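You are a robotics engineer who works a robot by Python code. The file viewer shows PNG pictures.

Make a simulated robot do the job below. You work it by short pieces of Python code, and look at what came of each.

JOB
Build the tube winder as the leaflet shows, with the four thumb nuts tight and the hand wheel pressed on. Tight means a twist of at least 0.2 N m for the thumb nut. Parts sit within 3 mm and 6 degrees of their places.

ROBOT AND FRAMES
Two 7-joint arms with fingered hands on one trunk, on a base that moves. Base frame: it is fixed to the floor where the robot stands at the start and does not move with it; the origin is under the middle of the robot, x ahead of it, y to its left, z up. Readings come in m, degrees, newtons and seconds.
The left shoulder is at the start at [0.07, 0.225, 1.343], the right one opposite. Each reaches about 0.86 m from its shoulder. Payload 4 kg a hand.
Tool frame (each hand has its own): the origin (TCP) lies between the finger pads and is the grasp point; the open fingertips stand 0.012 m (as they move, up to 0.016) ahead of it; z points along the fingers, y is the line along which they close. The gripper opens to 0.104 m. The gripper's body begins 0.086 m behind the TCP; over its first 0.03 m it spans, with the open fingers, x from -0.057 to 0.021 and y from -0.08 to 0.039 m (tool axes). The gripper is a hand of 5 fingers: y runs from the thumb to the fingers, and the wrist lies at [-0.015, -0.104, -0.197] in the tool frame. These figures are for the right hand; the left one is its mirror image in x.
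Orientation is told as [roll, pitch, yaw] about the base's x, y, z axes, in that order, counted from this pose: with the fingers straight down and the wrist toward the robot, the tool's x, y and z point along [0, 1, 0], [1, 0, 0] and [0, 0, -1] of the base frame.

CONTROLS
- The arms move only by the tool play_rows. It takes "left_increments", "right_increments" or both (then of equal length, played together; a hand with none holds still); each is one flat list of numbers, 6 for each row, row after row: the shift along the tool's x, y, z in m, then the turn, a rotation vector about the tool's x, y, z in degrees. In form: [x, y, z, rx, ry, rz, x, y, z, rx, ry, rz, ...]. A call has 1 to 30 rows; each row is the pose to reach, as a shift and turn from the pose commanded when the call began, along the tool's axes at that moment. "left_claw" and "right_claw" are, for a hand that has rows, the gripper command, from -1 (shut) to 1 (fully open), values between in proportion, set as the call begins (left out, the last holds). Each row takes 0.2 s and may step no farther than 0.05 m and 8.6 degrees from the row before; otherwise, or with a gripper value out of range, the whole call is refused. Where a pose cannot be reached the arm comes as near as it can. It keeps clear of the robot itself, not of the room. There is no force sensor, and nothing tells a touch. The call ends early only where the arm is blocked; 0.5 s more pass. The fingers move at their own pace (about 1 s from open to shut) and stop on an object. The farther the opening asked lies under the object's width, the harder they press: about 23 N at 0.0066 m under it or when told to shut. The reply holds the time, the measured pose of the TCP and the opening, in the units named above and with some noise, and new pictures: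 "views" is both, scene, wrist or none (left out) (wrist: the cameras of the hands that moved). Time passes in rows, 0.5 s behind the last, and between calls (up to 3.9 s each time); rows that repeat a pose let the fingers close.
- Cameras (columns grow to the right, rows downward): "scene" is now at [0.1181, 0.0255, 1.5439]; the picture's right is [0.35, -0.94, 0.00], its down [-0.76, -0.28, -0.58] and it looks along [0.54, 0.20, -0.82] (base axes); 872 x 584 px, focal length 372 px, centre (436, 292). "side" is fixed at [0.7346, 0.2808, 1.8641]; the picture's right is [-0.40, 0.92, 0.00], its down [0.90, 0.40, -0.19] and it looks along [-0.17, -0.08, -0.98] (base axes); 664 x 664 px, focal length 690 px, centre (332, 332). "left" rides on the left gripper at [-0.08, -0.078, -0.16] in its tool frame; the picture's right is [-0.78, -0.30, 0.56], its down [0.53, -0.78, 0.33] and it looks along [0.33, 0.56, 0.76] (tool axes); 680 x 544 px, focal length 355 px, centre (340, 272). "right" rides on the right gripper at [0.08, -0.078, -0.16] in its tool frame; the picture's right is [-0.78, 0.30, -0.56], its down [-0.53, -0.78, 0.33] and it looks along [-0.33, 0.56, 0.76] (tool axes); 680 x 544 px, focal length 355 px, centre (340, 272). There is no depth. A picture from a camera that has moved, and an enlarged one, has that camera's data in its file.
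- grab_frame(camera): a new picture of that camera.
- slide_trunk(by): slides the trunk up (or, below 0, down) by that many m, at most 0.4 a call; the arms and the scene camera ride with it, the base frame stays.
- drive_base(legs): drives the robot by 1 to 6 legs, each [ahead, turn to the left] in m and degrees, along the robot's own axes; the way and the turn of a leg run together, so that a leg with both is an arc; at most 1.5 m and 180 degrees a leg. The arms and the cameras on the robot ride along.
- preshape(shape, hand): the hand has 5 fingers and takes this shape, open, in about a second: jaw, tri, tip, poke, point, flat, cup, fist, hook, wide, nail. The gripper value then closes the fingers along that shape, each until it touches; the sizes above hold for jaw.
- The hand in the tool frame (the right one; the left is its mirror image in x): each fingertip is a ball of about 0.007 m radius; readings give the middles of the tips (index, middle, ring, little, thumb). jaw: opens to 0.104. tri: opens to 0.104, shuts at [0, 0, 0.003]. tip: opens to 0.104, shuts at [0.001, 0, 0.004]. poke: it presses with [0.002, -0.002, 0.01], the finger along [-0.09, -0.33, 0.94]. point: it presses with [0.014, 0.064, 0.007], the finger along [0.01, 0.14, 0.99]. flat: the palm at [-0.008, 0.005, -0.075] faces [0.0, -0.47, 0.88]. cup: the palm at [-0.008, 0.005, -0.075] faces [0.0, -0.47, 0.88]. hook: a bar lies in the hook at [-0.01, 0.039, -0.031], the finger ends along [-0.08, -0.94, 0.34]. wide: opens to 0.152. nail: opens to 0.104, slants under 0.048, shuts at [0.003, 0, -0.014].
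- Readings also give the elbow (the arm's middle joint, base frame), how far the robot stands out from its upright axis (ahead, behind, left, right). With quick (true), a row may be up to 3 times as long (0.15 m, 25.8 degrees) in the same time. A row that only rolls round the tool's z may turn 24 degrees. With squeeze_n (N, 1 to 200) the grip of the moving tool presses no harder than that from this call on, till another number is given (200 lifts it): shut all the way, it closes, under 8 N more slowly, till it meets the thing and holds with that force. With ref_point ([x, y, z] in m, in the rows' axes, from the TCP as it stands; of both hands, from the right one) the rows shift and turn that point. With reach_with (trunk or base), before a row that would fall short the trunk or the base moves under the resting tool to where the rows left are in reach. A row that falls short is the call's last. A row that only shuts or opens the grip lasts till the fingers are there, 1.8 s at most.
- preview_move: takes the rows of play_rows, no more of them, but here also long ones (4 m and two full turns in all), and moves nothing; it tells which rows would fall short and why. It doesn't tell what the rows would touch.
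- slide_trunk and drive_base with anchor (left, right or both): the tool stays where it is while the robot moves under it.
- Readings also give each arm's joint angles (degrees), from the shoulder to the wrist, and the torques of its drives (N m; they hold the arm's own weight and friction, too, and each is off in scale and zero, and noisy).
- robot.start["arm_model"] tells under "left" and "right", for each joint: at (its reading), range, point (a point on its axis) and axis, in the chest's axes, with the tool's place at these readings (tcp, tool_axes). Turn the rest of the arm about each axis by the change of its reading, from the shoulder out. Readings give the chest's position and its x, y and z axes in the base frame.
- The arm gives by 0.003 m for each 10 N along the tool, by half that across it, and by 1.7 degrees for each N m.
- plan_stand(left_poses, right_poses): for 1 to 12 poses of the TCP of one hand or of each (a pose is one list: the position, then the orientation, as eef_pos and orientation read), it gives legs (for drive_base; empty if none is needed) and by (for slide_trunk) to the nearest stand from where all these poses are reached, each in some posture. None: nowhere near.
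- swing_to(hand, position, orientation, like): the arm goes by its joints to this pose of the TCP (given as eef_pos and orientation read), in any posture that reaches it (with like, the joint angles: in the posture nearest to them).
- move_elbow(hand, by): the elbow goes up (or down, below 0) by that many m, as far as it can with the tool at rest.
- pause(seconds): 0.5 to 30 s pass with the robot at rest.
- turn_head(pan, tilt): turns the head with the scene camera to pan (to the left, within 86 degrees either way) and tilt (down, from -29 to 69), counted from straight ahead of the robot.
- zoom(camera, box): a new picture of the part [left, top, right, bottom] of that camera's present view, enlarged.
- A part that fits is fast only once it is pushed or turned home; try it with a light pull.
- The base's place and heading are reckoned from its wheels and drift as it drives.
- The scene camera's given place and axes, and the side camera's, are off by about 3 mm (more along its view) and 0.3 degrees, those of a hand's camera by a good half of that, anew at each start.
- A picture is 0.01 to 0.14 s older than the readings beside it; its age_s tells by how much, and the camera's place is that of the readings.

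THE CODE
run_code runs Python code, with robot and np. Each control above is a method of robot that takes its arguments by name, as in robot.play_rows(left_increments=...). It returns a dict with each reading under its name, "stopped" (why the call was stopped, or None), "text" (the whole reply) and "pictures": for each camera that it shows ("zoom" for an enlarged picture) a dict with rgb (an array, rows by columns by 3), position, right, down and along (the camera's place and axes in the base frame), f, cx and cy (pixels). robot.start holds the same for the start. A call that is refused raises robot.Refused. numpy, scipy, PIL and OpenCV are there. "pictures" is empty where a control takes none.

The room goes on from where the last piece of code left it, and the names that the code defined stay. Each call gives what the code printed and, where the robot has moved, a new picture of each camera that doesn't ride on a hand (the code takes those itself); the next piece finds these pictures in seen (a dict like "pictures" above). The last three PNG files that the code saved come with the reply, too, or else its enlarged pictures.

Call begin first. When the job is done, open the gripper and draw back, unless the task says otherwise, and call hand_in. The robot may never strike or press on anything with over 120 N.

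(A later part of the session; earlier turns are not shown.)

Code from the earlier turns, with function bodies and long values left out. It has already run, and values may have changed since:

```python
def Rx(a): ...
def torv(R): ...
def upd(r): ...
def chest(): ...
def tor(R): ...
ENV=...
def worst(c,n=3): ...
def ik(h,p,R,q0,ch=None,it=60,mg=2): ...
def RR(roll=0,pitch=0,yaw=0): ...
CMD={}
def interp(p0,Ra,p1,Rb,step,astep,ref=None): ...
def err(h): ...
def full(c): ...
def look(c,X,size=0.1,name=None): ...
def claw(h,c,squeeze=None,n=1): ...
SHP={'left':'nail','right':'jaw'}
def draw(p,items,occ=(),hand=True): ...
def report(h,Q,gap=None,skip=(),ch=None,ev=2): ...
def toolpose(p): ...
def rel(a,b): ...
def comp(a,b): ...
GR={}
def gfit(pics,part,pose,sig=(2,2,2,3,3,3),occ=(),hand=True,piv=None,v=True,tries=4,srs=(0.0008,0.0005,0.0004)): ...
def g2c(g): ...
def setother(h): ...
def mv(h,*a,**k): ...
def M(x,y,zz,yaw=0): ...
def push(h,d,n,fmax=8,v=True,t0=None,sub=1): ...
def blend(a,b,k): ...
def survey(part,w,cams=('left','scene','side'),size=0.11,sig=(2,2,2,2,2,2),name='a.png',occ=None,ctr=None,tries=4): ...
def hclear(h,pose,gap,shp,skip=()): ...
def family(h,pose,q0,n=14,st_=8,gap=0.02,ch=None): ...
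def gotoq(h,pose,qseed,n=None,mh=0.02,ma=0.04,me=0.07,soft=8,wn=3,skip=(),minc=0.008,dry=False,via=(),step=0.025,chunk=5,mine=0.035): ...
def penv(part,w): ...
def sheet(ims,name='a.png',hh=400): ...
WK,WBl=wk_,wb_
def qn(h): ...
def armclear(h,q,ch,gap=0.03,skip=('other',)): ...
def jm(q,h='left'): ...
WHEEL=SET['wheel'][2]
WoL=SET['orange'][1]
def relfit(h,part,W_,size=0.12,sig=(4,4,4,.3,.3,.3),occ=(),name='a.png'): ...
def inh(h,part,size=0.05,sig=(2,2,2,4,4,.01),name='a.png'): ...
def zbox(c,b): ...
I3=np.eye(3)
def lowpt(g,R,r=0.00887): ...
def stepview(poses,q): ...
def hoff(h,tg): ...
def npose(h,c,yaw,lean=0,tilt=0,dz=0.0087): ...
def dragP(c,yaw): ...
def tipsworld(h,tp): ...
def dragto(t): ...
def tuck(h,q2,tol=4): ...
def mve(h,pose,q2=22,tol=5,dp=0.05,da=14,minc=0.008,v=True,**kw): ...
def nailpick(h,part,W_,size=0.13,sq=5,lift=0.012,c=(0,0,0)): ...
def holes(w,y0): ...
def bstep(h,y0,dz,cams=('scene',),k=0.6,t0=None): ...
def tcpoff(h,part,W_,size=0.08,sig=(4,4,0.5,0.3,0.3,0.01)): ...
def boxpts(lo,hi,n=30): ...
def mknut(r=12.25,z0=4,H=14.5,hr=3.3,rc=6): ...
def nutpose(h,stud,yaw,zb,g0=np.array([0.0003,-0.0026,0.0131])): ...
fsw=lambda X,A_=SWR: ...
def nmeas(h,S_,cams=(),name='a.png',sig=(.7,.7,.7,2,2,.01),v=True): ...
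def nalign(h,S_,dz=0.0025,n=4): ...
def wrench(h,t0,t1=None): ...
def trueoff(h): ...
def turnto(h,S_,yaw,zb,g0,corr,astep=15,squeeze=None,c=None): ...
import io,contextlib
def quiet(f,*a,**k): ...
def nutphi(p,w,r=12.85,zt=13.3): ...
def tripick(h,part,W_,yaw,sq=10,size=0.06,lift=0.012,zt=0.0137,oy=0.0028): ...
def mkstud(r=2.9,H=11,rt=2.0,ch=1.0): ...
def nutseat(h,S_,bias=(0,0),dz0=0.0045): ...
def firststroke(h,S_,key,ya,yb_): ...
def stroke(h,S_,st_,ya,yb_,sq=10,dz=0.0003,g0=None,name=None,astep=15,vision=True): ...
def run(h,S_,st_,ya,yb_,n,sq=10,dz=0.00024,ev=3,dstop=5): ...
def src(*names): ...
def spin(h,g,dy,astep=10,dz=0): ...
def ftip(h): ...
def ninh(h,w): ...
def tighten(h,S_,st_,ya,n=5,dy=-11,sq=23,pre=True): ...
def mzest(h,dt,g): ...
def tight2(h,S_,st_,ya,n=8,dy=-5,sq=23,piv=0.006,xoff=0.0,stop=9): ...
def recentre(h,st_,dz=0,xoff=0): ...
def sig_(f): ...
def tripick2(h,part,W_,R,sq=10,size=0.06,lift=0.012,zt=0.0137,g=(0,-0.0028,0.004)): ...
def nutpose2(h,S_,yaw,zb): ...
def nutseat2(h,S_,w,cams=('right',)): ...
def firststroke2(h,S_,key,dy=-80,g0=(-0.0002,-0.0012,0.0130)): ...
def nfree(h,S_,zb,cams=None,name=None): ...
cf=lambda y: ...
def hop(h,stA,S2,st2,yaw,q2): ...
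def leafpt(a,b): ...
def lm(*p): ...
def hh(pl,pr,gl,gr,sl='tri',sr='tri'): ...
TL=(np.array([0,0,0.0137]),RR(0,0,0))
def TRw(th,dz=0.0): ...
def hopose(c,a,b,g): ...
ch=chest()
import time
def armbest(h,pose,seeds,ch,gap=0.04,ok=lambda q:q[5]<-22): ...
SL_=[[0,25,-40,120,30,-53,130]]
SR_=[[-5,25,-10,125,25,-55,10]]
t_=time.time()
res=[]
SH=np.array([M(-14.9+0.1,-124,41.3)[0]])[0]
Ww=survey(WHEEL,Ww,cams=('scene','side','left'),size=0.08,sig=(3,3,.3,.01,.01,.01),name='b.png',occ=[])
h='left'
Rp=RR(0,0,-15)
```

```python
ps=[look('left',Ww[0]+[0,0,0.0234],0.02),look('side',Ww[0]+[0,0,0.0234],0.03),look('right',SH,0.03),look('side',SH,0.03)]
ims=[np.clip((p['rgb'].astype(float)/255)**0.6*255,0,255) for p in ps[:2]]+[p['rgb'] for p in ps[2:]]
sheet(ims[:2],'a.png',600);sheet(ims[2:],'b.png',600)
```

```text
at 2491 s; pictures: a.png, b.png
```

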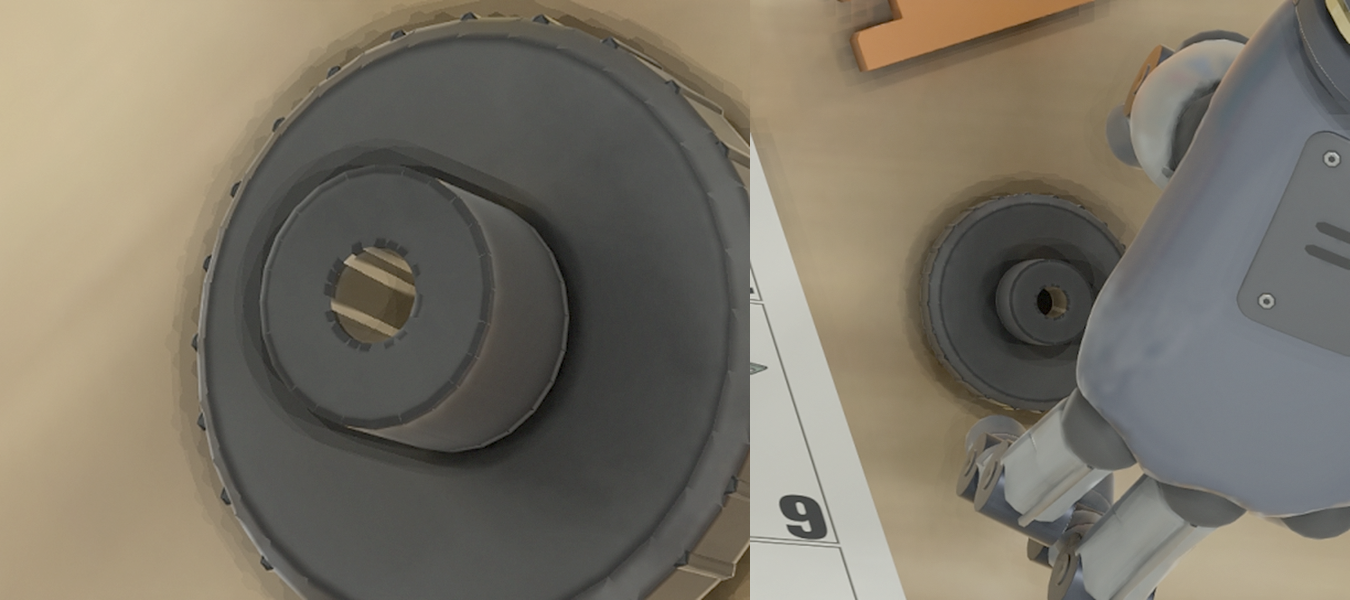

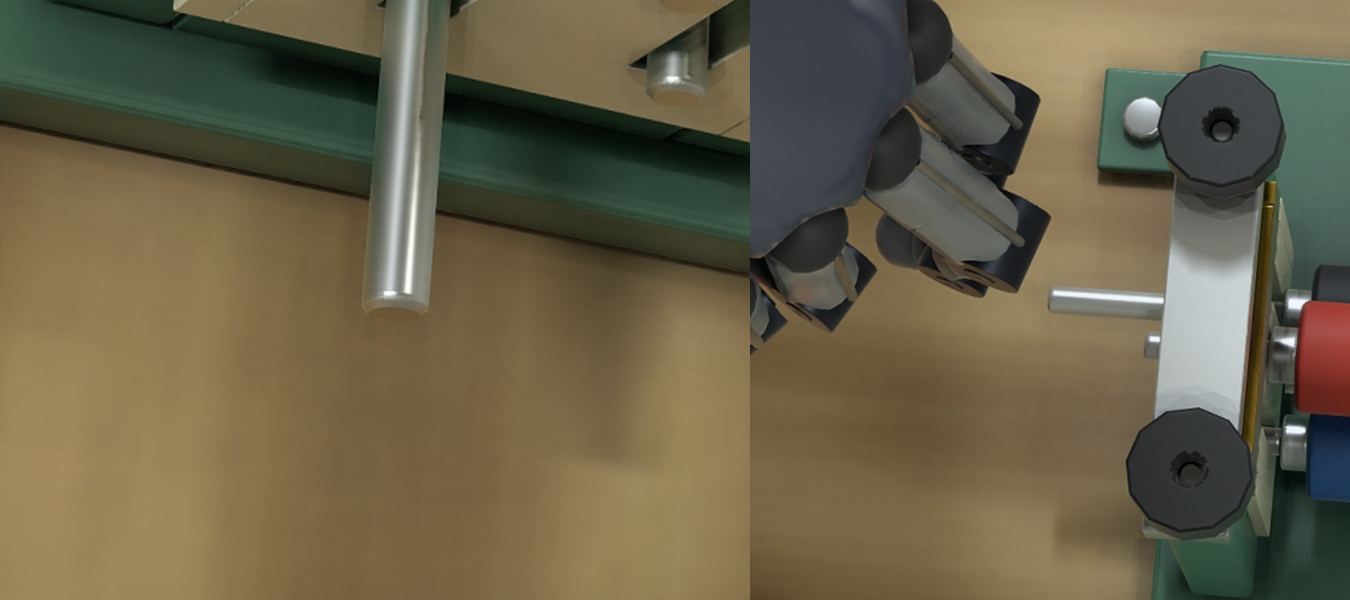

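```python
def tripick3(h,part,W_,R,sq=8,size=0.08,lift=0.012,zt=0.011,g=(0,0,0.004),pre=0.035):
    o=-R@np.array(g);o[2]=0
    mv(h,W_[0]+o+[0,0,pre],R,step=0.012,minc=0.003,v=False)
    d=tcpoff(h,part,W_,size=size)-o
    mv(h,d=[-d[0],-d[1],0.018-d[2]],step=0.006,free=False,check=False,v=False)
    d=tcpoff(h,part,W_,size=size)-o
    ok=push(h,[-d[0]*0.7,-d[1]*0.7,zt-d[2]],5,fmax=3.5,v=False);d=tcpoff(h,part,W_,size=size)
    e=err(h)[0][2];mv(h,d=[0,0,np.clip((e-0.8)/1000,0,0.003)],free=False,check=False,v=False)
    print('gap',claw(h,-1,squeeze=sq,n=4),ftip(h),err(h)[0])
    tp=relfit(h,part,W_,size=size,sig=(4,4,.5,.01,.01,.01),name=None);GR[h]=rel(tp,W_)
    mv(h,d=[0,0,lift],free=False,check=False,v=False,step=0.004)
    return inh(h,part,size=size,sig=(1.5,1.5,1.5,4,4,.01))
w=tripick3(h,WHEEL,Ww,Rp,sq=8)
```

```text
gfit [194.5 290.  758.4] [-0.16  0.17  0.  ] scores [0.57, 0.57, 0.57, 0.57, 0.57, 0.55] final 0.58
true-cmd [-0.3 -0.6  0.7]
tcp-part [-0.2 -0.6 35.8] [1.4 0.4 0.2]
gfit [194.5 289.7 758.4] [-0.26  0.14  0.  ] scores [0.57, 0.56, 0.56, 0.56, 0.56, 0.56] final 0.57
true-cmd [ 0.  -0.5  0.2]
tcp-part [ 0.4  0.2 17.4] [0.2 0.5 0.7]
gfit [194.4 289.7 758.6] [-0.02  0.09 -0.  ] scores [0.57, 0.57, 0.57, 0.57, 0.56, 0.56] final 0.58
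true-cmd [ 0.1 -0.7  2.3]
tcp-part [ 0.2 -0.2 13.1] [-0.5  0.6  2. ]
gap 0.0405 [[-9.1, 25.3, 3.9], [8.6, 25.0, 4.1], [-0.4, -32.1, 3.1]] [ 0.6 -0.9  1.3]
gfit [191.5 290.  758.6] [-0.  0.  0.] scores [0.57, 0.57, 0.57, 0.57, 0.57, 0.56] final 0.56
true-cmd [ 3.4 -1.   1.4]
gfit [192.  290.6 769.1] [0.06 0.49 0.  ] scores [0.58, 0.58, 0.58, 0.57, 0.57] final 0.57
inh [-0.2 -2.7 14.5] axis [ 0.004  0.011 -1.   ] moved [0.3 0.8 1. ] [ 0.5 -0.2  0. ] gap 0.0385
at 2498 s; pictures: scene, side, a.png
```

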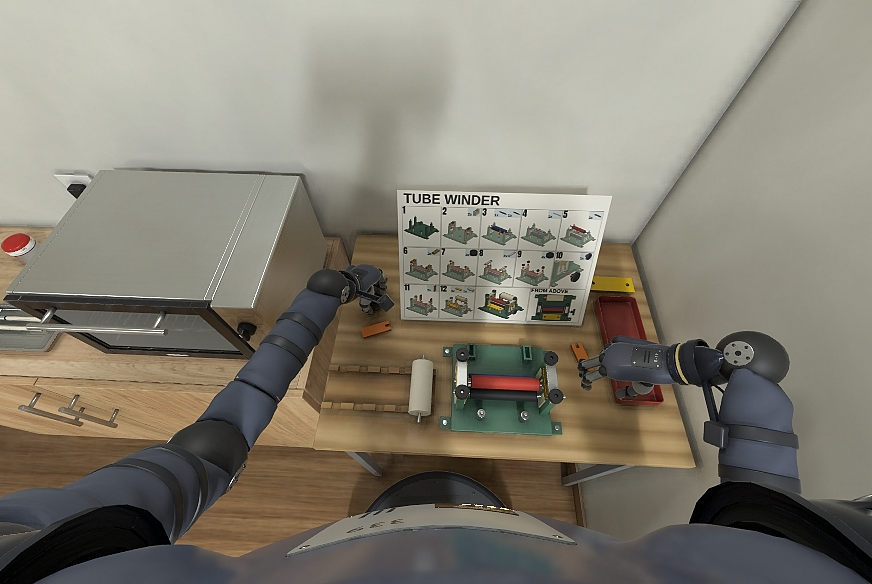

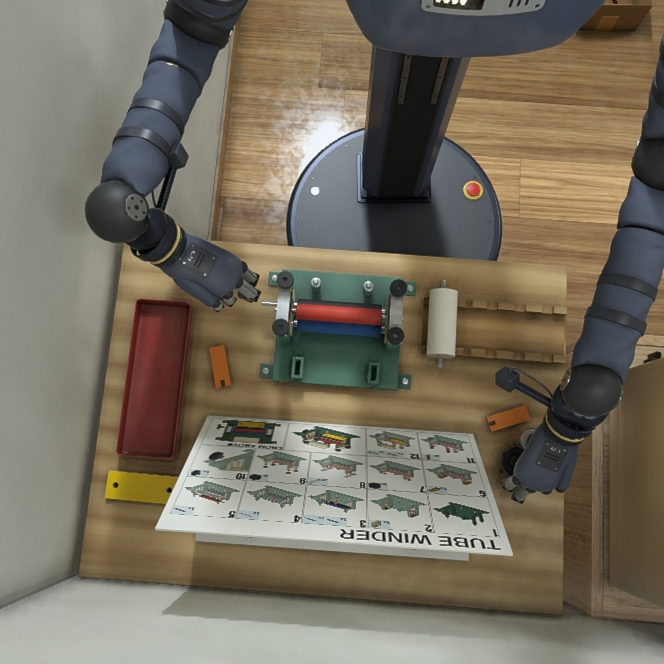

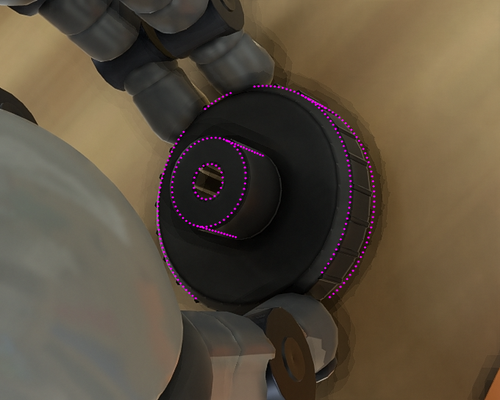

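```python
for i in range(3):
    upd(robot.pause(seconds=4));w=inh(h,WHEEL,size=0.08,sig=(1.5,1.5,1.5,4,4,.01));print(ftip(h))
```

```text
gfit [192.6 290.9 768.4] [-0.03  0.17  0.  ] scores [0.57, 0.57, 0.57, 0.57, 0.56] final 0.56
inh [ 0.2 -2.3 15.2] axis [ 0.004  0.006 -1.   ] moved [0.3 0.4 0.7] [-0.3 -0.  -0. ] gap 0.0385
[[-9.1, 25.3, 3.9], [9.1, 24.7, 4.4], [-0.1, -30.5, 2.9]]
gfit [192.7 290.5 768. ] [ 0.02 -0.46  0.01] scores [0.58, 0.58, 0.58, 0.58, 0.57] final 0.57
inh [-0.1 -2.1 15.6] axis [ 0.001 -0.005 -1.   ] moved [-0.3  0.2  0.4] [-0.6  0.2 -0. ] gap 0.0379
[[-9.1, 25.3, 3.9], [9.1, 24.7, 4.4], [-0.1, -30.5, 2.9]]
gfit [192.7 290.8 768.1] [ 0.19 -0.18  0.01] scores [0.56, 0.56, 0.56, 0.56, 0.56] final 0.56
inh [ 0.1 -2.2 15.5] axis [-0.001  0.001 -1.   ] moved [ 0.2 -0.1 -0.1] [0.3 0.1 0. ] gap 0.0378
[[-9.1, 25.3, 3.9], [9.1, 24.7, 4.4], [-0.1, -30.5, 2.9]]
at 2510 s; pictures: scene, side, a.png
```

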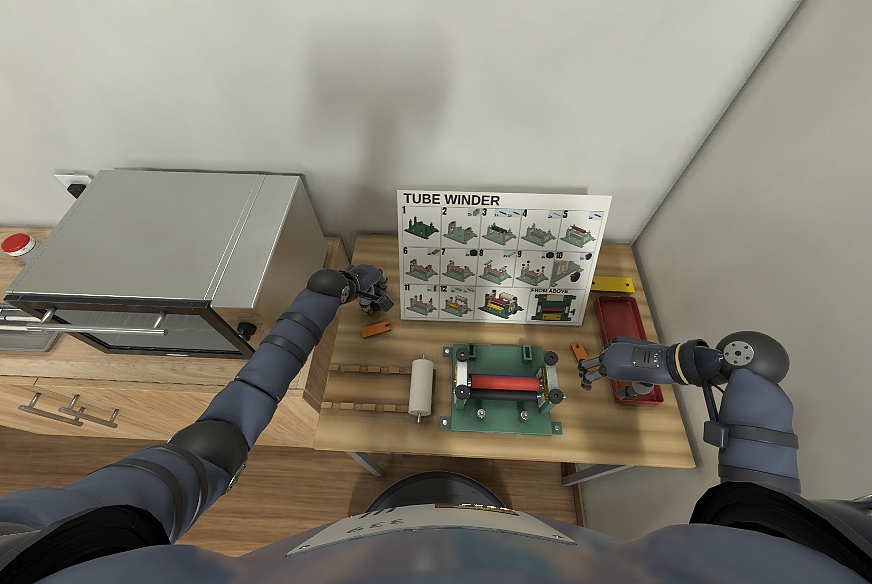

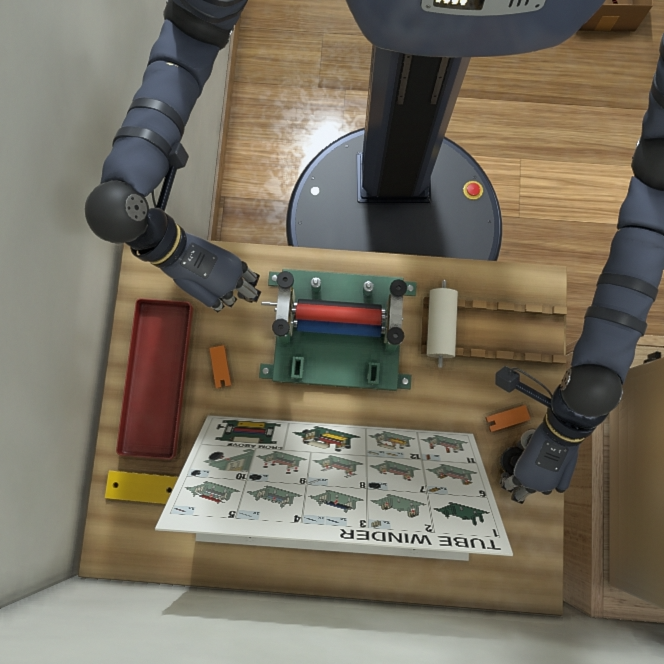

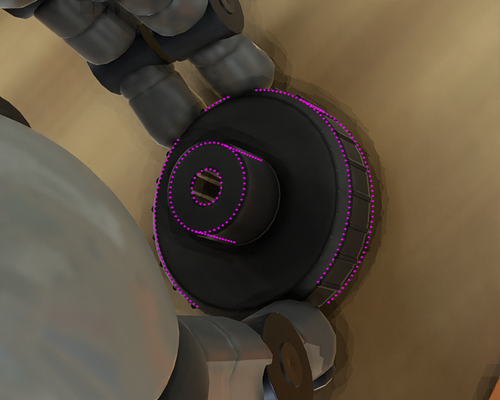

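```python
mv(h,d=[0,0,0.004],free=False,check=False,v=False)
tg=WoL[0]+WoL[1]@[-0.003,0,0];d=tg-w[0]
mv(h,d=[d[0],d[1],0],free=False,check=False,v=False,step=0.012)
w=inh(h,WHEEL,size=0.08,sig=(1.5,1.5,1.5,4,4,.01));dz=w[0][2]-(WoL[0][2]+0.0078);print('gap to fork',dz,w[0]-tg)
push(h,[0,0,-dz-0.0015],4,fmax=3.5)
claw(h,g2c(0.058),n=2)
Ww=survey(WHEEL,(np.array([tg[0],tg[1],WoL[0][2]+0.0078]),I3),cams=('left','scene'),size=0.08,sig=(2,2,.6,1,1,.01),name='a.png',occ=[]);print(Ww[0]-tg)
```

```text
gfit [122.8 282.4 771.3] [ 0.42 -0.25  0.09] scores [0.57, 0.56, 0.56, 0.56, 0.56] final 0.55
inh [ 0.1 -2.2 15.3] axis [-0.004 -0.    -1.   ] moved [ 0.  -0.  -0.1] [-0.1  0.2  0. ] gap 0.0378
gap to fork 0.005493485085931504 [0.     0.0007 0.0133]
1.7 [-0.0, 0.0, 0.0] [-0.5, 0.7, -0.3]
3.5 [0.7, -0.3, -0.1] [0.6, 0.3, -0.4]
5.2 [-0.5, 0.1, 0.3] [-0.1, -0.5, 0.5]
7.0 [-0.0, -0.0, 1.1] [0.5, -0.6, 1.3]
gfit [122.6 281.  765.5] [-0.13  0.4   0.  ] scores [0.56, 0.56, 0.56, 0.55] final 0.55
[-0.0001 -0.0007  0.0074]
at 2516 s; pictures: scene, side, a.png
```

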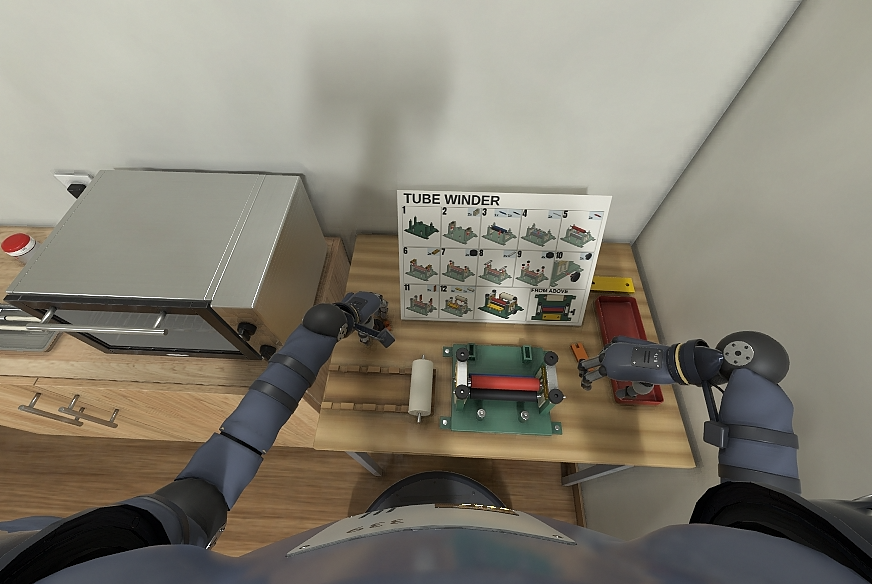

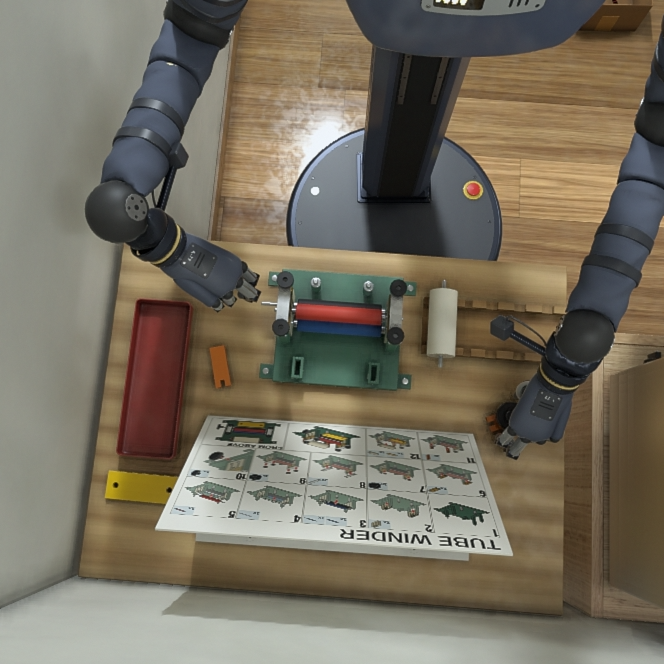

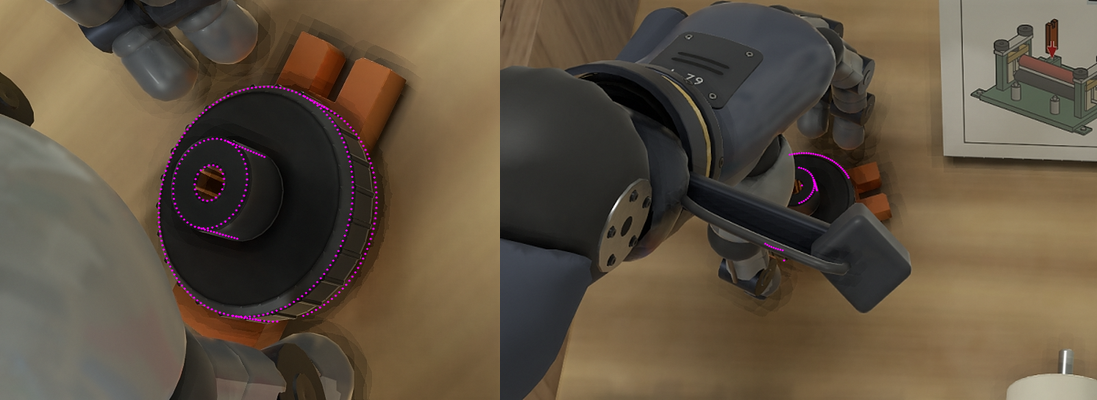

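```python
Rp=RR(0,0,-5);mv(h,CMD[h][0],Rp,free=False,check=False,v=False)
d=tcpoff(h,WHEEL,Ww,size=0.08);o=Rp@[0,0.002,0]
push(h,[o[0]-d[0],o[1]-d[1],0.0088-d[2]],3,fmax=3.5,v=False);d=tcpoff(h,WHEEL,Ww,size=0.08)
print('gap',claw(h,-1,squeeze=9,n=4),ftip(h),err(h)[0])
tp=relfit(h,WHEEL,Ww,size=0.08,sig=(4,4,.5,.01,.01,.01),name=None);GR[h]=rel(tp,Ww)
mv(h,d=[0,0,0.012],free=False,check=False,v=False,step=0.004)
w=inh(h,WHEEL,size=0.08,sig=(1.5,1.5,1.5,4,4,.01));upd(robot.pause(seconds=4));w=inh(h,WHEEL,size=0.08,sig=(1.5,1.5,1.5,4,4,.01))
```

```text
gfit [122.8 281.2 765.2] [-0.14  0.33 -0.  ] scores [0.58, 0.58, 0.58, 0.58, 0.58, 0.58] final 0.58
true-cmd [ 0.4 -0.1 -0. ]
tcp-part [ 2.   0.3 14.3] [-0.8  0.8 -1.2]
gfit [122.6 281.1 765.4] [-0.09  0.36  0.  ] scores [0.55, 0.54, 0.54, 0.54, 0.54, 0.54] final 0.54
true-cmd [ 0.8 -0.7  0.2]
tcp-part [ 2.3 -0.8  9. ] [ 0.5  0.8 -0.4]
gap 0.0372 [[-9.0, 25.7, 3.4], [9.5, 24.5, 3.7], [0.3, -28.8, 3.9]] [ 0.4  0.7 -0.3]
gfit [123.4 281.  765.4] [-0.13  0.4   0.  ] scores [0.52, 0.52, 0.52, 0.52, 0.52, 0.52] final 0.51
true-cmd [-0.1 -0.6  0.2]
gfit [123.9 281.2 778.7] [-0.12  0.03 -0.16] scores [0.53, 0.53, 0.53, 0.53, 0.53] final 0.52
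inh [ 0.7 -1.2  9.4] axis [ 0.003  0.003 -1.   ] moved [0.2 0.3 0.4] [-0.3  0.1 -0. ] gap 0.0372
gfit [123.9 281.  779. ] [ 0.76  0.46 -0.16] scores [0.54, 0.53, 0.53, 0.53, 0.53] final 0.52
inh [ 0.5 -1.4  8.9] axis [-0.012  0.011 -1.   ] moved [-0.2 -0.2 -0.5] [0.5 0.8 0. ] gap 0.0386
at 2526 s; pictures: scene, side, a.png
```

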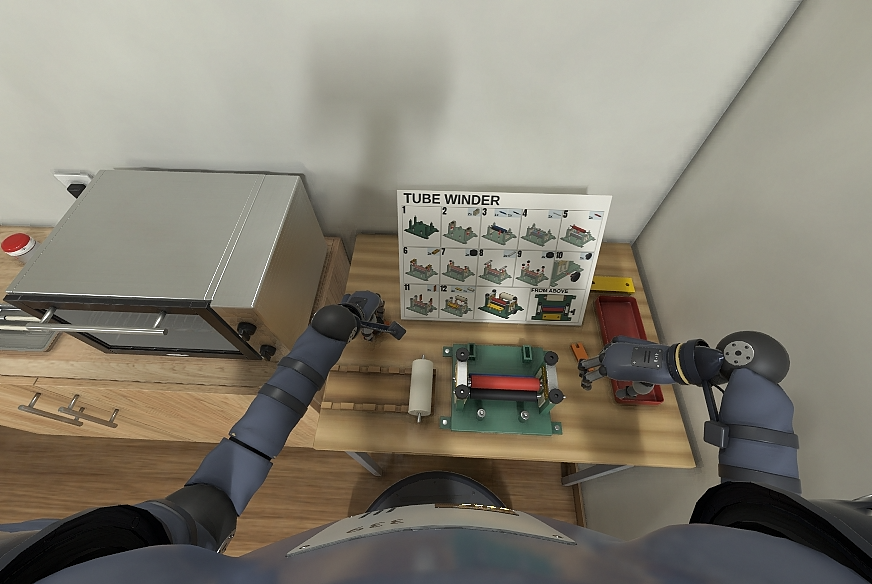

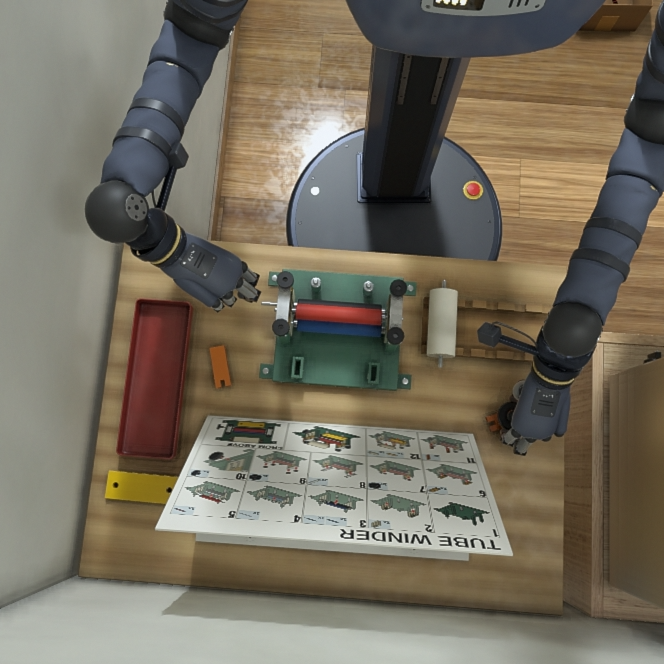

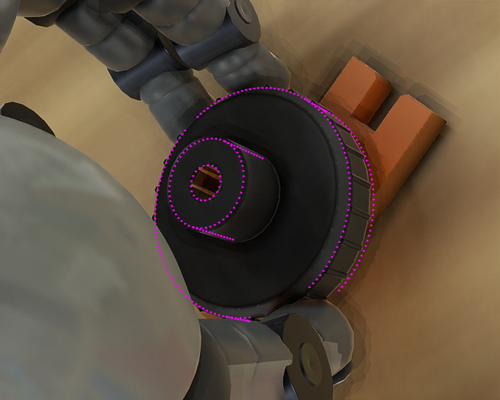

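```python
ENV.pop('wheel');mv(h,d=[0,0,0.04],free=False,check=False,v=False,step=0.012)
mve(h,(np.array([0.09,0.25,0.93]),RR(0,0,-15)),q2=22,tol=6)
TL=(np.array([0.001,0,0.009]),RR(0,0,0));Wh=hopose([0.08,0.09,0.985],-10,10,15);pl=comp(Wh,TL);pr=comp(Wh,TRw(180))
bl=armbest('left',pl,SL_,chest());br=armbest('right',pr,SR_,chest());print(bl,br,tor(pl[1]),tor(pr[1]))
Q=gotoq(h,pl,np.array(bl[1],float),dry=True);print(type(Q),len(Q));report(h,Q,ch=chest())
```

```text
left [0.09   0.2498 0.93  ] [  0.  -0. -15.] q [ 13.  24. -36. 114.  14. -74.  24.] (0.068, 'torso', 'up3') [(0.0991, 'leaf', 31), (0.1327, 'oven', 7)] err [ 0.1 -1.4  0.4]
(90, [18, 23, -43, 110, 46, -65, 142], (0.066, 'torso', 'up3')) (77, [18, 31, -51, 127, 4, -74, 56], (0.062, 'rwall', 'up6')) [-44.5615  75.894   59.5615] [10.1511 -9.8466 13.2462]
planq left n 17 cost 82 ik 0.0 [(0.074, 'NutLB', 'hand31'), (0.079, 'postL', 'hand32')] qend [ 17  22 -43 110  46 -66 142] want [ 17  23 -43 110  46 -65 142]
<class 'numpy.ndarray'> 18
0 [0.091 0.249 0.932] [  0.  -0. -15.] plan elb [-0.24  0.47  1.05] | mn [ 13  24 -36 114  14 -74  24] [-0.24  0.47  1.05] [(0.099, 'leaf', 'hand31'), (0.129, 'oven', 'fore2')] 0.06
2 [0.127 0.157 1.064] [-20. -28. -16.] plan elb [-0.24  0.45  1.04] | mn [ 13  20 -32 122  20 -52  25] [-0.24  0.45  1.04] [(0.144, 'leaf', 'hand33'), (0.145, 'oven', 'fore1')] 0.04
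4 [0.094 0.092 1.192] [-50. -41.  -8.] plan elb [-0.24  0.44  1.04] | mn [ 14  17 -31 127  37 -37  28] [-0.24  0.43  1.04] [(0.149, 'oven', 'fore1'), (0.236, 'gus', 'hand43')] 0.03
6 [0.033 0.053 1.263] [-79. -32.  -7.] plan elb [-0.22  0.43  1.04] | mn [ 16  15 -33 129  58 -33  35] [-0.22  0.42  1.04] [(0.143, 'oven', 'up6'), (0.238, 'table', 'up6')] 0.02
8 [-0.021  0.029  1.281] [-96. -11. -21.] plan elb [-0.22  0.41  1.04] | mn [ 16  13 -35 128  76 -40  49] [-0.22  0.41  1.04] [(0.143, 'oven', 'up6'), (0.233, 'table', 'up6')] 0.02
10 [-0.047  0.011  1.259] [-108.   14.  -37.] plan elb [-0.21  0.41  1.04] | mn [ 17  12 -38 124  84 -49  69] [-0.22  0.41  1.04] [(0.142, 'oven', 'up6'), (0.226, 'other', 'hand19')] 0.02
12 [-0.042 -0.001  1.196] [-120.   41.  -48.] plan elb [-0.21  0.42  1.04] | mn [ 18  14 -42 119  84 -56  92] [-0.21  0.42  1.04] [(0.136, 'oven', 'up6'), (0.193, 'other', 'hand29')] 0.02
14 [-0.01   0.011  1.102] [-126.   68.  -47.] plan elb [-0.21  0.44  1.05] | mn [ 18  18 -44 114  74 -62 115] [-0.21  0.44  1.04] [(0.131, 'oven', 'up6'), (0.149, 'other', 'hand31')] 0.03
16 [0.045 0.061 1.014] [-71.  81.  24.] plan elb [-0.22  0.46  1.05] | mn [ 18  21 -44 111  57 -65 134] [-0.22  0.46  1.05] [(0.082, 'NutLB', 'hand29'), (0.086, 'postL', 'hand29')] 0.05
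17 [0.078 0.099 0.986] [-45.  76.  60.] plan elb [-0.22  0.47  1.05] | mn [ 17  22 -43 110  46 -66 142] [-0.23  0.46  1.05] [(0.074, 'NutLB', 'hand31'), (0.079, 'postL', 'hand31')] 0.05
at 2531 s; pictures: scene, side
```

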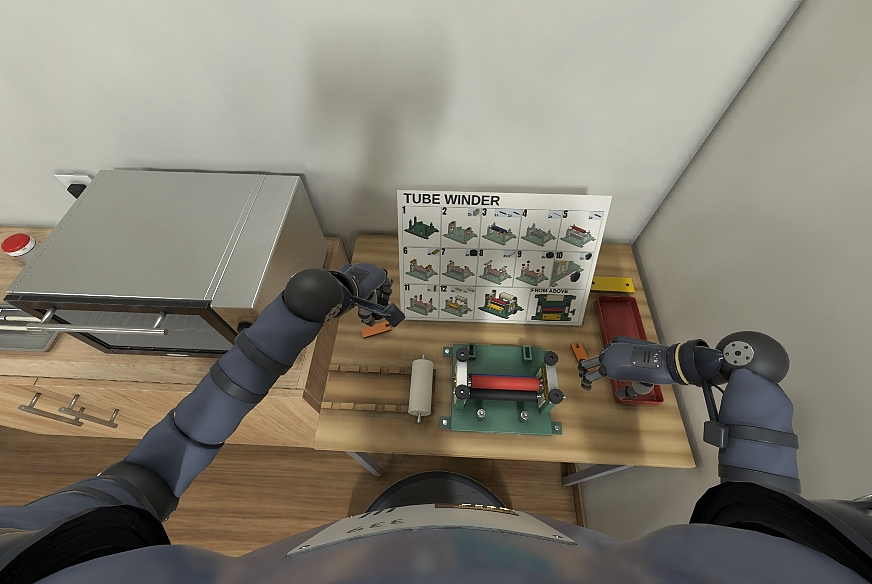

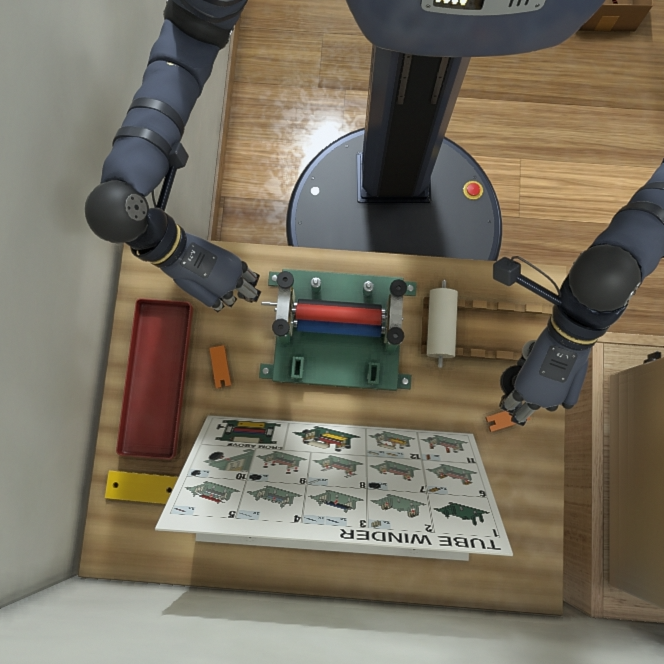

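```python
def simpath(h,poses,gap=0.04,shp=None,q=None,p0=None,ev=3,skip=('other',)):
    q=qn(h) if q is None else np.array(q,float);ch=chest();pv=p0 or CMD[h];k=0
    for P_ in poses:
        L=list(interp(*pv,*P_,0.02,6))
        for i,a in enumerate(L):
            q,e=ik(h,*a,q,ch);k+=1
            if k%ev==0 or i==len(L)-1:print(a[0].round(3),q.round().astype(int).tolist(),'e%.3f'%e if e>1e-3 else '',armclear(h,q,ch,gap),worst(hclear(h,a,gap,shp or SHP[h],skip),1))
        pv=P_
    return q
print(np.linalg.norm(torv(pl[1]@CMD[h][1].T)))
simpath(h,[(np.array([0.08,0.2,1.0]),CMD[h][1]),pl],skip=())
```

```text
127.86644298291554
[0.084 0.22  0.972] [17, 21, -38, 119, 12, -83, 26]  (0.06, 'torso', 'up3') [(0.1221, 'leaf', 31)]
[0.08 0.2  1.  ] [20, 17, -40, 121, 11, -90, 27]  (0.054, 'torso', 'up3') [(0.1398, 'leaf', 31)]
[0.08  0.195 0.999] [19, 15, -38, 120, 12, -91, 31]  (0.049, 'torso', 'up3') [(0.1384, 'leaf', 31)]
[0.08  0.182 0.997] [18, 10, -32, 117, 14, -95, 40]  (0.034, 'torso', 'up3') [(0.1351, 'leaf', 29)]
[0.079 0.168 0.995] [15, 4, -26, 115, 15, -98, 50]  (0.019, 'torso', 'up3') [(0.131, 'leaf', 29)]
[0.079 0.154 0.993] [13, -1, -21, 113, 16, -100, 59]  (0.003, 'torso', 'up3') [(0.1286, 'NutLB', 33)]
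[0.079 0.14  0.991] [10, -6, -15, 111, 17, -100, 68]  (-0.014, 'torso', 'up4') [(0.1143, 'NutLB', 33)]
[0.078 0.126 0.99 ] [7, -12, -10, 110, 17, -100, 78]  (-0.042, 'torso', 'up5') [(0.1007, 'NutLB', 33)]
[0.078 0.113 0.988] [3, -18, -5, 110, 17, -98, 87]  (-0.074, 'torso', 'up5') [(0.0881, 'NutLB', 31)]
[0.078 0.099 0.986] [-1, -21, -4, 110, 20, -94, 99]  (-0.096, 'torso', 'up5') [(0.0735, 'NutLB', 31)]
at 2531 s; pictures: none, as the robot has not moved
```

```python
def simtuck(h,poses,q2=25,gap=0.04,shp=None,q=None,p0=None,skip=('other',),v=True):
    q=qn(h) if q is None else np.array(q,float);ch=chest();pv=p0 or CMD[h];mn=1;mj=99
    for P_ in poses:
        for a in interp(*pv,*P_,0.05,14):
            q,e=ik(h,*a,q,ch);c0=armclear(h,q,ch,gap)
            q=min(family(h,a,q,n=8,st_=5,gap=gap,ch=ch),key=lambda b:abs(b[1][1]-q2)+0.15*abs(b[0]))[1];c=armclear(h,q,ch,gap);hc=worst(hclear(h,a,gap,shp or SHP[h],skip),1)
            mn=min(mn,c0[0],c[0],hc[0][0],1 if e<1e-3 else -1);mj=min(mj,jm(q,h))
            if v:print(a[0].round(3),q.round().astype(int).tolist(),'e%.3f'%e if e>1e-3 else '',c0[:2],c[:2],hc)
        pv=P_
    return mn,mj,q
path=[(np.array([0.08,0.2,0.99]),CMD[h][1]),pl]
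mn,mj,q=simtuck(h,path,q2=26,skip=());print(mn,mj)
if mn>0.03 and mj>10:
    for P_ in path:mve(h,P_,q2=26,tol=3,da=10)
    w=inh(h,WHEEL,size=0.08,sig=(1.5,1.5,1.5,4,4,.01))
```

```text
[0.085 0.225 0.96 ] [20, 26, -43, 117, 15, -80, 31]  (0.061, 'torso') (0.074, 'torso') [(0.1151, 'leaf', 31)]
[0.08 0.2  0.99] [27, 25, -50, 120, 16, -85, 39]  (0.066, 'torso') (0.078, 'torso') [(0.1348, 'leaf', 31)]
[0.08 0.19 0.99] [30, 25, -51, 118, 22, -86, 51]  (0.07, 'torso') (0.081, 'torso') [(0.1324, 'leaf', 31)]
[0.08  0.18  0.989] [32, 26, -52, 116, 27, -86, 63]  (0.074, 'torso') (0.085, 'torso') [(0.1304, 'leaf', 29)]
[0.079 0.17  0.989] [32, 26, -51, 114, 32, -86, 73]  (0.078, 'torso') (0.084, 'torso') [(0.1279, 'leaf', 29)]
[0.079 0.16  0.988] [31, 25, -49, 113, 36, -84, 83]  (0.077, 'torso') (0.083, 'torso') [(0.1271, 'leaf', 29)]
[0.079 0.149 0.988] [30, 25, -48, 112, 39, -82, 93]  (0.076, 'torso') (0.082, 'torso') [(0.1202, 'NutLB', 33)]
[0.079 0.139 0.987] [29, 26, -47, 111, 43, -80, 103]  (0.075, 'torso') (0.081, 'torso') [(0.1103, 'NutLB', 33)]
[0.078 0.129 0.987] [27, 26, -47, 110, 45, -76, 113]  (0.074, 'torso') (0.079, 'torso') [(0.1009, 'NutLB', 33)]
[0.078 0.119 0.986] [25, 26, -46, 110, 47, -72, 123]  (0.072, 'torso') (0.078, 'torso') [(0.0926, 'NutLB', 33)]
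[0.078 0.109 0.986] [22, 25, -46, 110, 48, -68, 134]  (0.07, 'torso') (0.075, 'torso') [(0.083, 'NutLB', 31)]
[0.078 0.099 0.986] [22, 27, -49, 110, 48, -61, 147]  (0.066, 'torso') (0.077, 'torso') [(0.0735, 'NutLB', 31)]
0.061 23.847544921005195
left [0.08   0.2    0.9902] [  0.  -0. -15.] q [ 29.  27. -53. 120.  17. -85.  42.] (0.084, 'torso', 'up3') [(0.1359, 'leaf', 31), (0.1506, 'NutLB', 26)] err [-0.3 -0.   1.5]
left [0.0779 0.0988 0.9856] [-44.6  75.9  59.5] q [ 21.  26. -48. 111.  47. -62. 146.] (0.074, 'torso', 'up3') [(0.0739, 'NutLB', 31), (0.0786, 'postL', 31)] err [ 0.1 -0.1 -0.2]
gfit [ 78.5  89.2 986.6] [-41.78  77.41  62.25] scores [0.46, 0.45, 0.45, 0.45, 0.45] final 0.45
inh [ 0.5 -2.1  9. ] axis [-0.002  0.014 -1.   ] moved [ 0.  -0.7  0.2] [ 0.2 -0.6  3. ] gap 0.0386
at 2549 s; pictures: scene, side, a.png
```

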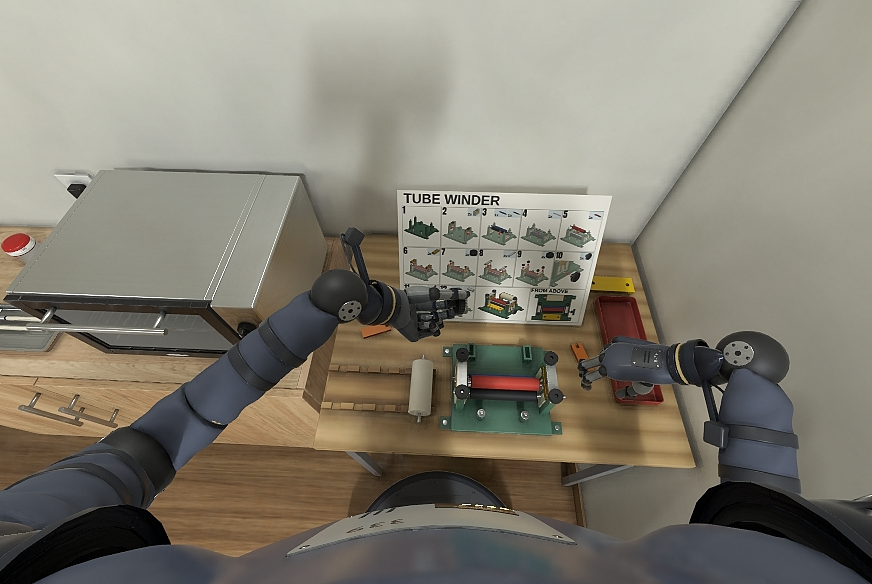

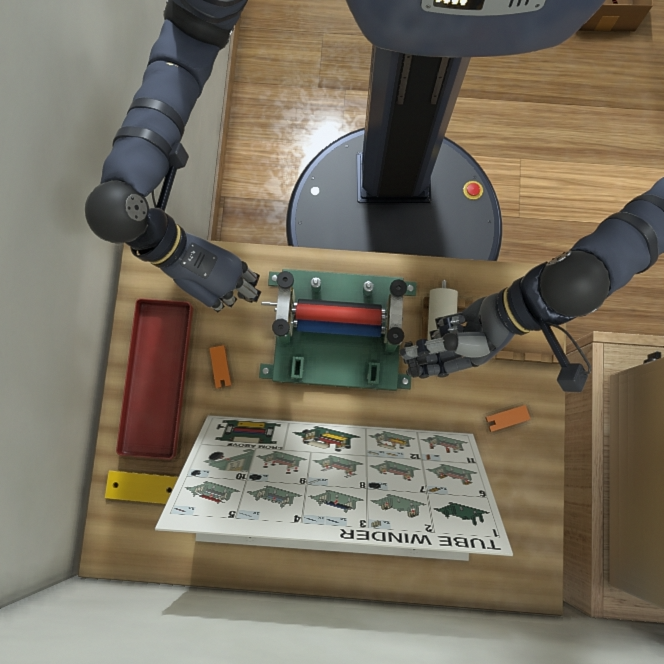

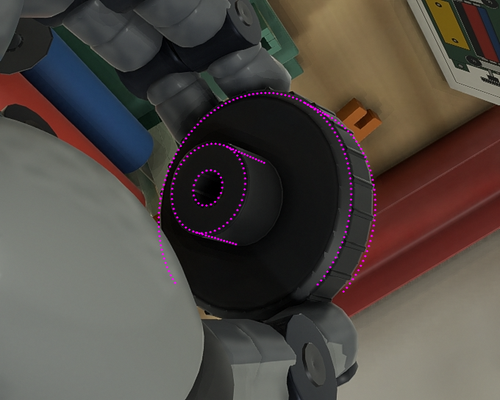

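```python
hR='right';prA=comp(Wh,TRw(180,0.07))
path=[(np.array([-0.03,-0.15,0.97]),RR(0,0,50)),(np.array([0.04,-0.03,1.05]),blend((0*pr[0],RR(0,0,50)),(0*pr[0],pr[1]),0.7)[1]),prA]
mn,mj,q=simtuck(hR,path[:1],q2=18,gap=0.064,skip=());mn2,mj2,q=simtuck(hR,path[1:],q2=24,gap=0.064,skip=(),q=q,p0=path[0]);simtuck(hR,[pr],q2=28,gap=0.064,q=q,p0=prA)
print([hh(CMD['left'],comp(Wh,TRw(180,d)),0.04,0.064) for d in(0.07,0.04,0.02,0,-0.002)])
```

```text
[-0.03  -0.157  0.932] [-20, 17, 25, 125, 58, -92, -59]  (0.045, 'torso') (0.052, 'torso') [(-0.0452, 'other', 1)]
[-0.03 -0.15  0.97] [-21, 17, 26, 133, 56, -92, -44]  (0.046, 'torso') (0.054, 'torso') [(-0.0107, 'other', 45)]
[-0.012 -0.12   0.99 ] [-21, 24, 19, 136, 53, -84, -28]  (0.045, 'torso') (0.065, 'rwall') [(-0.0133, 'other', 19)]
[ 0.005 -0.09   1.01 ] [-17, 24, 13, 139, 47, -84, -16]  (0.061, 'torso') (0.068, 'rwall') [(0.0152, 'other', 19)]
[ 0.023 -0.06   1.03 ] [-11, 24, 6, 141, 40, -85, -3]  (0.059, 'torso') (0.067, 'torso') [(0.0557, 'other', 19)]
[ 0.04 -0.03  1.05] [-4, 25, -3, 142, 32, -86, 11]  (0.054, 'torso') (0.07, 'torso') [(0.0973, 'other', 19)]
[0.05  0.007 1.053] [1, 23, -13, 141, 22, -87, 19]  (0.054, 'torso') (0.063, 'torso') [(0.1337, 'other', 17)]
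[0.06  0.043 1.055] [7, 23, -24, 139, 15, -87, 30]  (0.046, 'torso') (0.062, 'torso') [(0.1676, 'NutLB', 19)]
[0.069 0.08  1.058] [15, 24, -36, 136, 9, -88, 43]  (0.045, 'torso') (0.067, 'torso') [(0.1653, 'NutLB', 19)]
[0.074 0.087 1.024] [16, 28, -43, 132, 7, -81, 50]  (0.065, 'torso') (0.076, 'rwall') [(0.1313, 'NutLB', 19)]
[0.078 0.095 0.99 ] [14, 28, -45, 127, 3, -75, 50]  (0.075, 'torso') (0.075, 'torso') [(0.0974, 'NutLB', 19)]
[(0.0369, 17, 26), (0.0258, 20, 26), (0.0254, 19, 19), (0.0148, 19, 38), (0.014, 19, 38)]
at 2549 s; pictures: none, as the robot has not moved
```

```python
setother(hR);claw(hR,g2c(0.064),squeeze=8,n=1)
mve(hR,path[0],q2=18,tol=3);mve(hR,path[1],q2=24,tol=3);mve(hR,prA,q2=27,tol=3)
def both(part,w,size=0.08,sig=(2,2,2,2,2,.01),name='a.png',cams=('left','right')):
    "the part as each hand sees it: pose in each tool frame"
    out={};ims=[]
    for c in cams:
        tp=toolpose(full(c));p=look(c,w[0]+w[1]@part.X.mean(0),size);ww=quiet(gfit,[p],part,w,sig=sig,occ=[],tries=4);out[c]=rel(tp,ww);ims.append(draw(p,[(part,ww)]));print(c,(out[c][0]*1000).round(1),out[c][1][:,2].round(3))
    if name:sheet(ims,name)
    return out
w=comp(toolpose(full('left')),GR['left']);o_=both(WHEEL,w)
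```

```text
right [-0.0302 -0.1501  0.9702] [ 0.   0.  49.9] q [-21.  17.  26. 133.  55. -92. -44.] (0.053, 'torso', 'up3') [(0.0891, 'NutRF', 26), (0.0898, 'postR', 26)] err [-0.7 -0.6  0.8]
right [ 0.0399 -0.0301  1.05  ] [ 6.4 -7.6 24.5] q [ -4.  24.  -3. 142.  32. -86.  10.] (0.068, 'torso', 'up3') [(0.1623, 'NutRB', 19), (0.1655, 'postR', 19)] err [-0.6 -0.6 -0.4]
right [0.0694 0.0799 1.0578] [10.2 -9.8 13.2] q [ 19.  28. -40. 136.  10. -87.  48.] (0.079, 'torso', 'up3') [(0.1655, 'NutLB', 19), (0.1695, 'postL', 19)] err [-0.2 -0.3  0.6]
left [ 0.8 -1.2  9.2] [-0.     0.008 -1.   ]
right [-8.8 -2.  71.7] [ 1.    -0.002  0.017]
at 2566 s; pictures: scene, side, a.png
```

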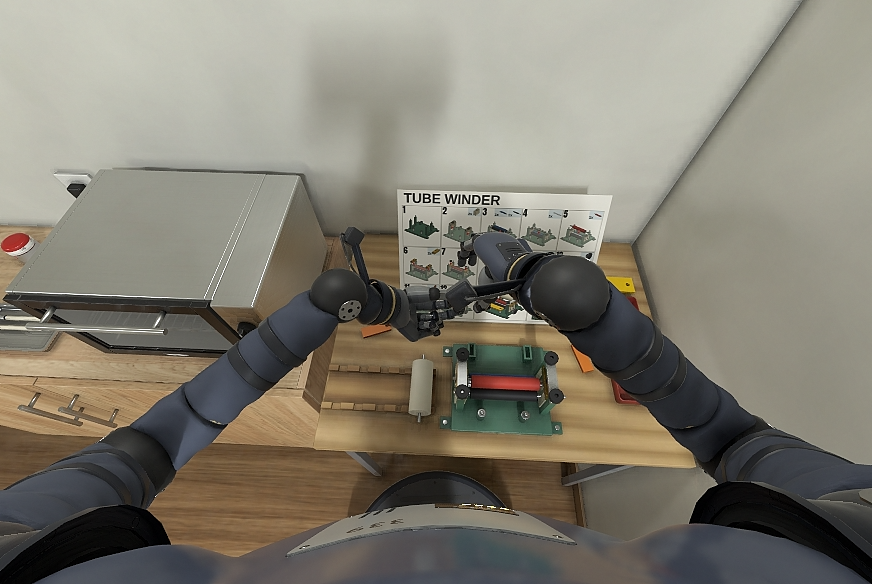

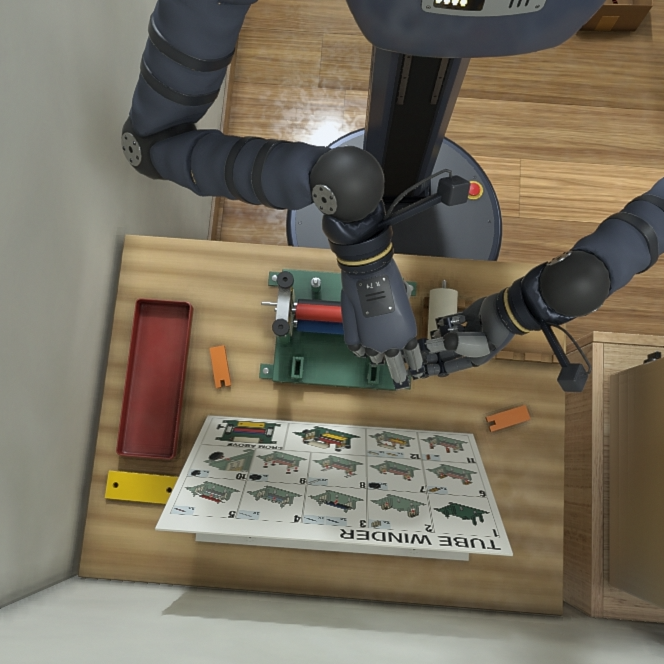

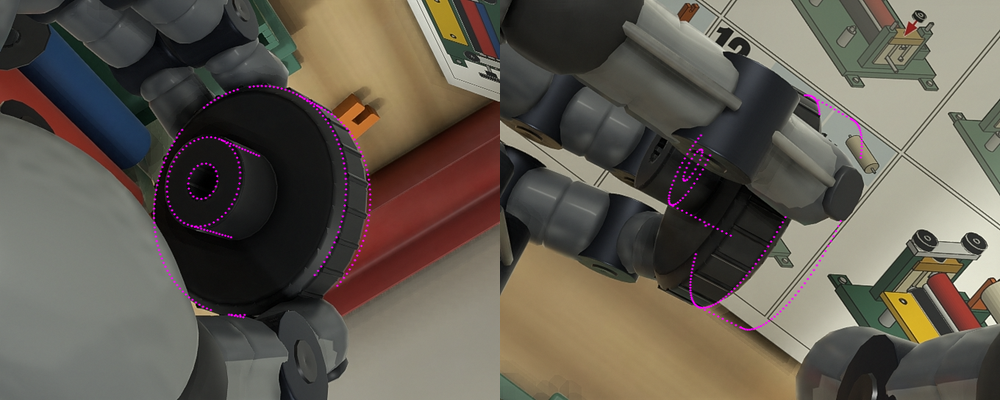

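```python
def fitwide(c,part,w,size=0.1,rng=0.012,stp=0.004,sig=(2,2,2,2,2,.01),name='a.png'):
    tp=toolpose(full(c));p=look(c,w[0]+w[1]@part.X.mean(0),size);best=[]
    for a in np.arange(-rng,rng+1e-6,stp):
        for b in np.arange(-rng,rng+1e-6,stp):
            w0=(w[0]+a*np.array(p['right'])+b*np.array(p['down']),w[1]);buf=io.StringIO()
            with contextlib.redirect_stdout(buf):ww=gfit([p],part,w0,sig=sig,occ=[],tries=1)
            best.append((float(buf.getvalue().split('final')[-1]),ww))
    best.sort(key=lambda t:-t[0]);ww=gfit([p],part,best[0][1],sig=sig,occ=[],tries=4);g=rel(tp,ww);print([round(b[0],2) for b in best[:5]],c,(g[0]*1000).round(1),g[1][:,2].round(3))
    if name:sheet([draw(p,[(part,ww)])],name,500)
    return ww,g
t_=time.time();ww,g=fitwide('right',WHEEL,w,rng=0.012,stp=0.006);print(time.time()-t_,(ww[0]-w[0])*1000)
print(trueoff.__name__,(toolpose(full('left'))[0]-CMD['left'][0])*1000,(toolpose(full('right'))[0]-CMD['right'][0])*1000)
```

```text
gfit [ 76.3  97.5 989.2] [-42.15  79.4   61.71] scores [0.46, 0.46, 0.46, 0.45] final 0.46
[0.43, 0.41, 0.4, 0.38, 0.35] right [ 1.4 -2.7 70.1] [0.999 0.003 0.041]
9.681686162948608 [-2.4417  7.9273  2.9704]
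trueoff [-0.6332 -0.0327  0.2566] [ 1.208   2.027  -0.4418]
at 2566 s; pictures: a.png
```

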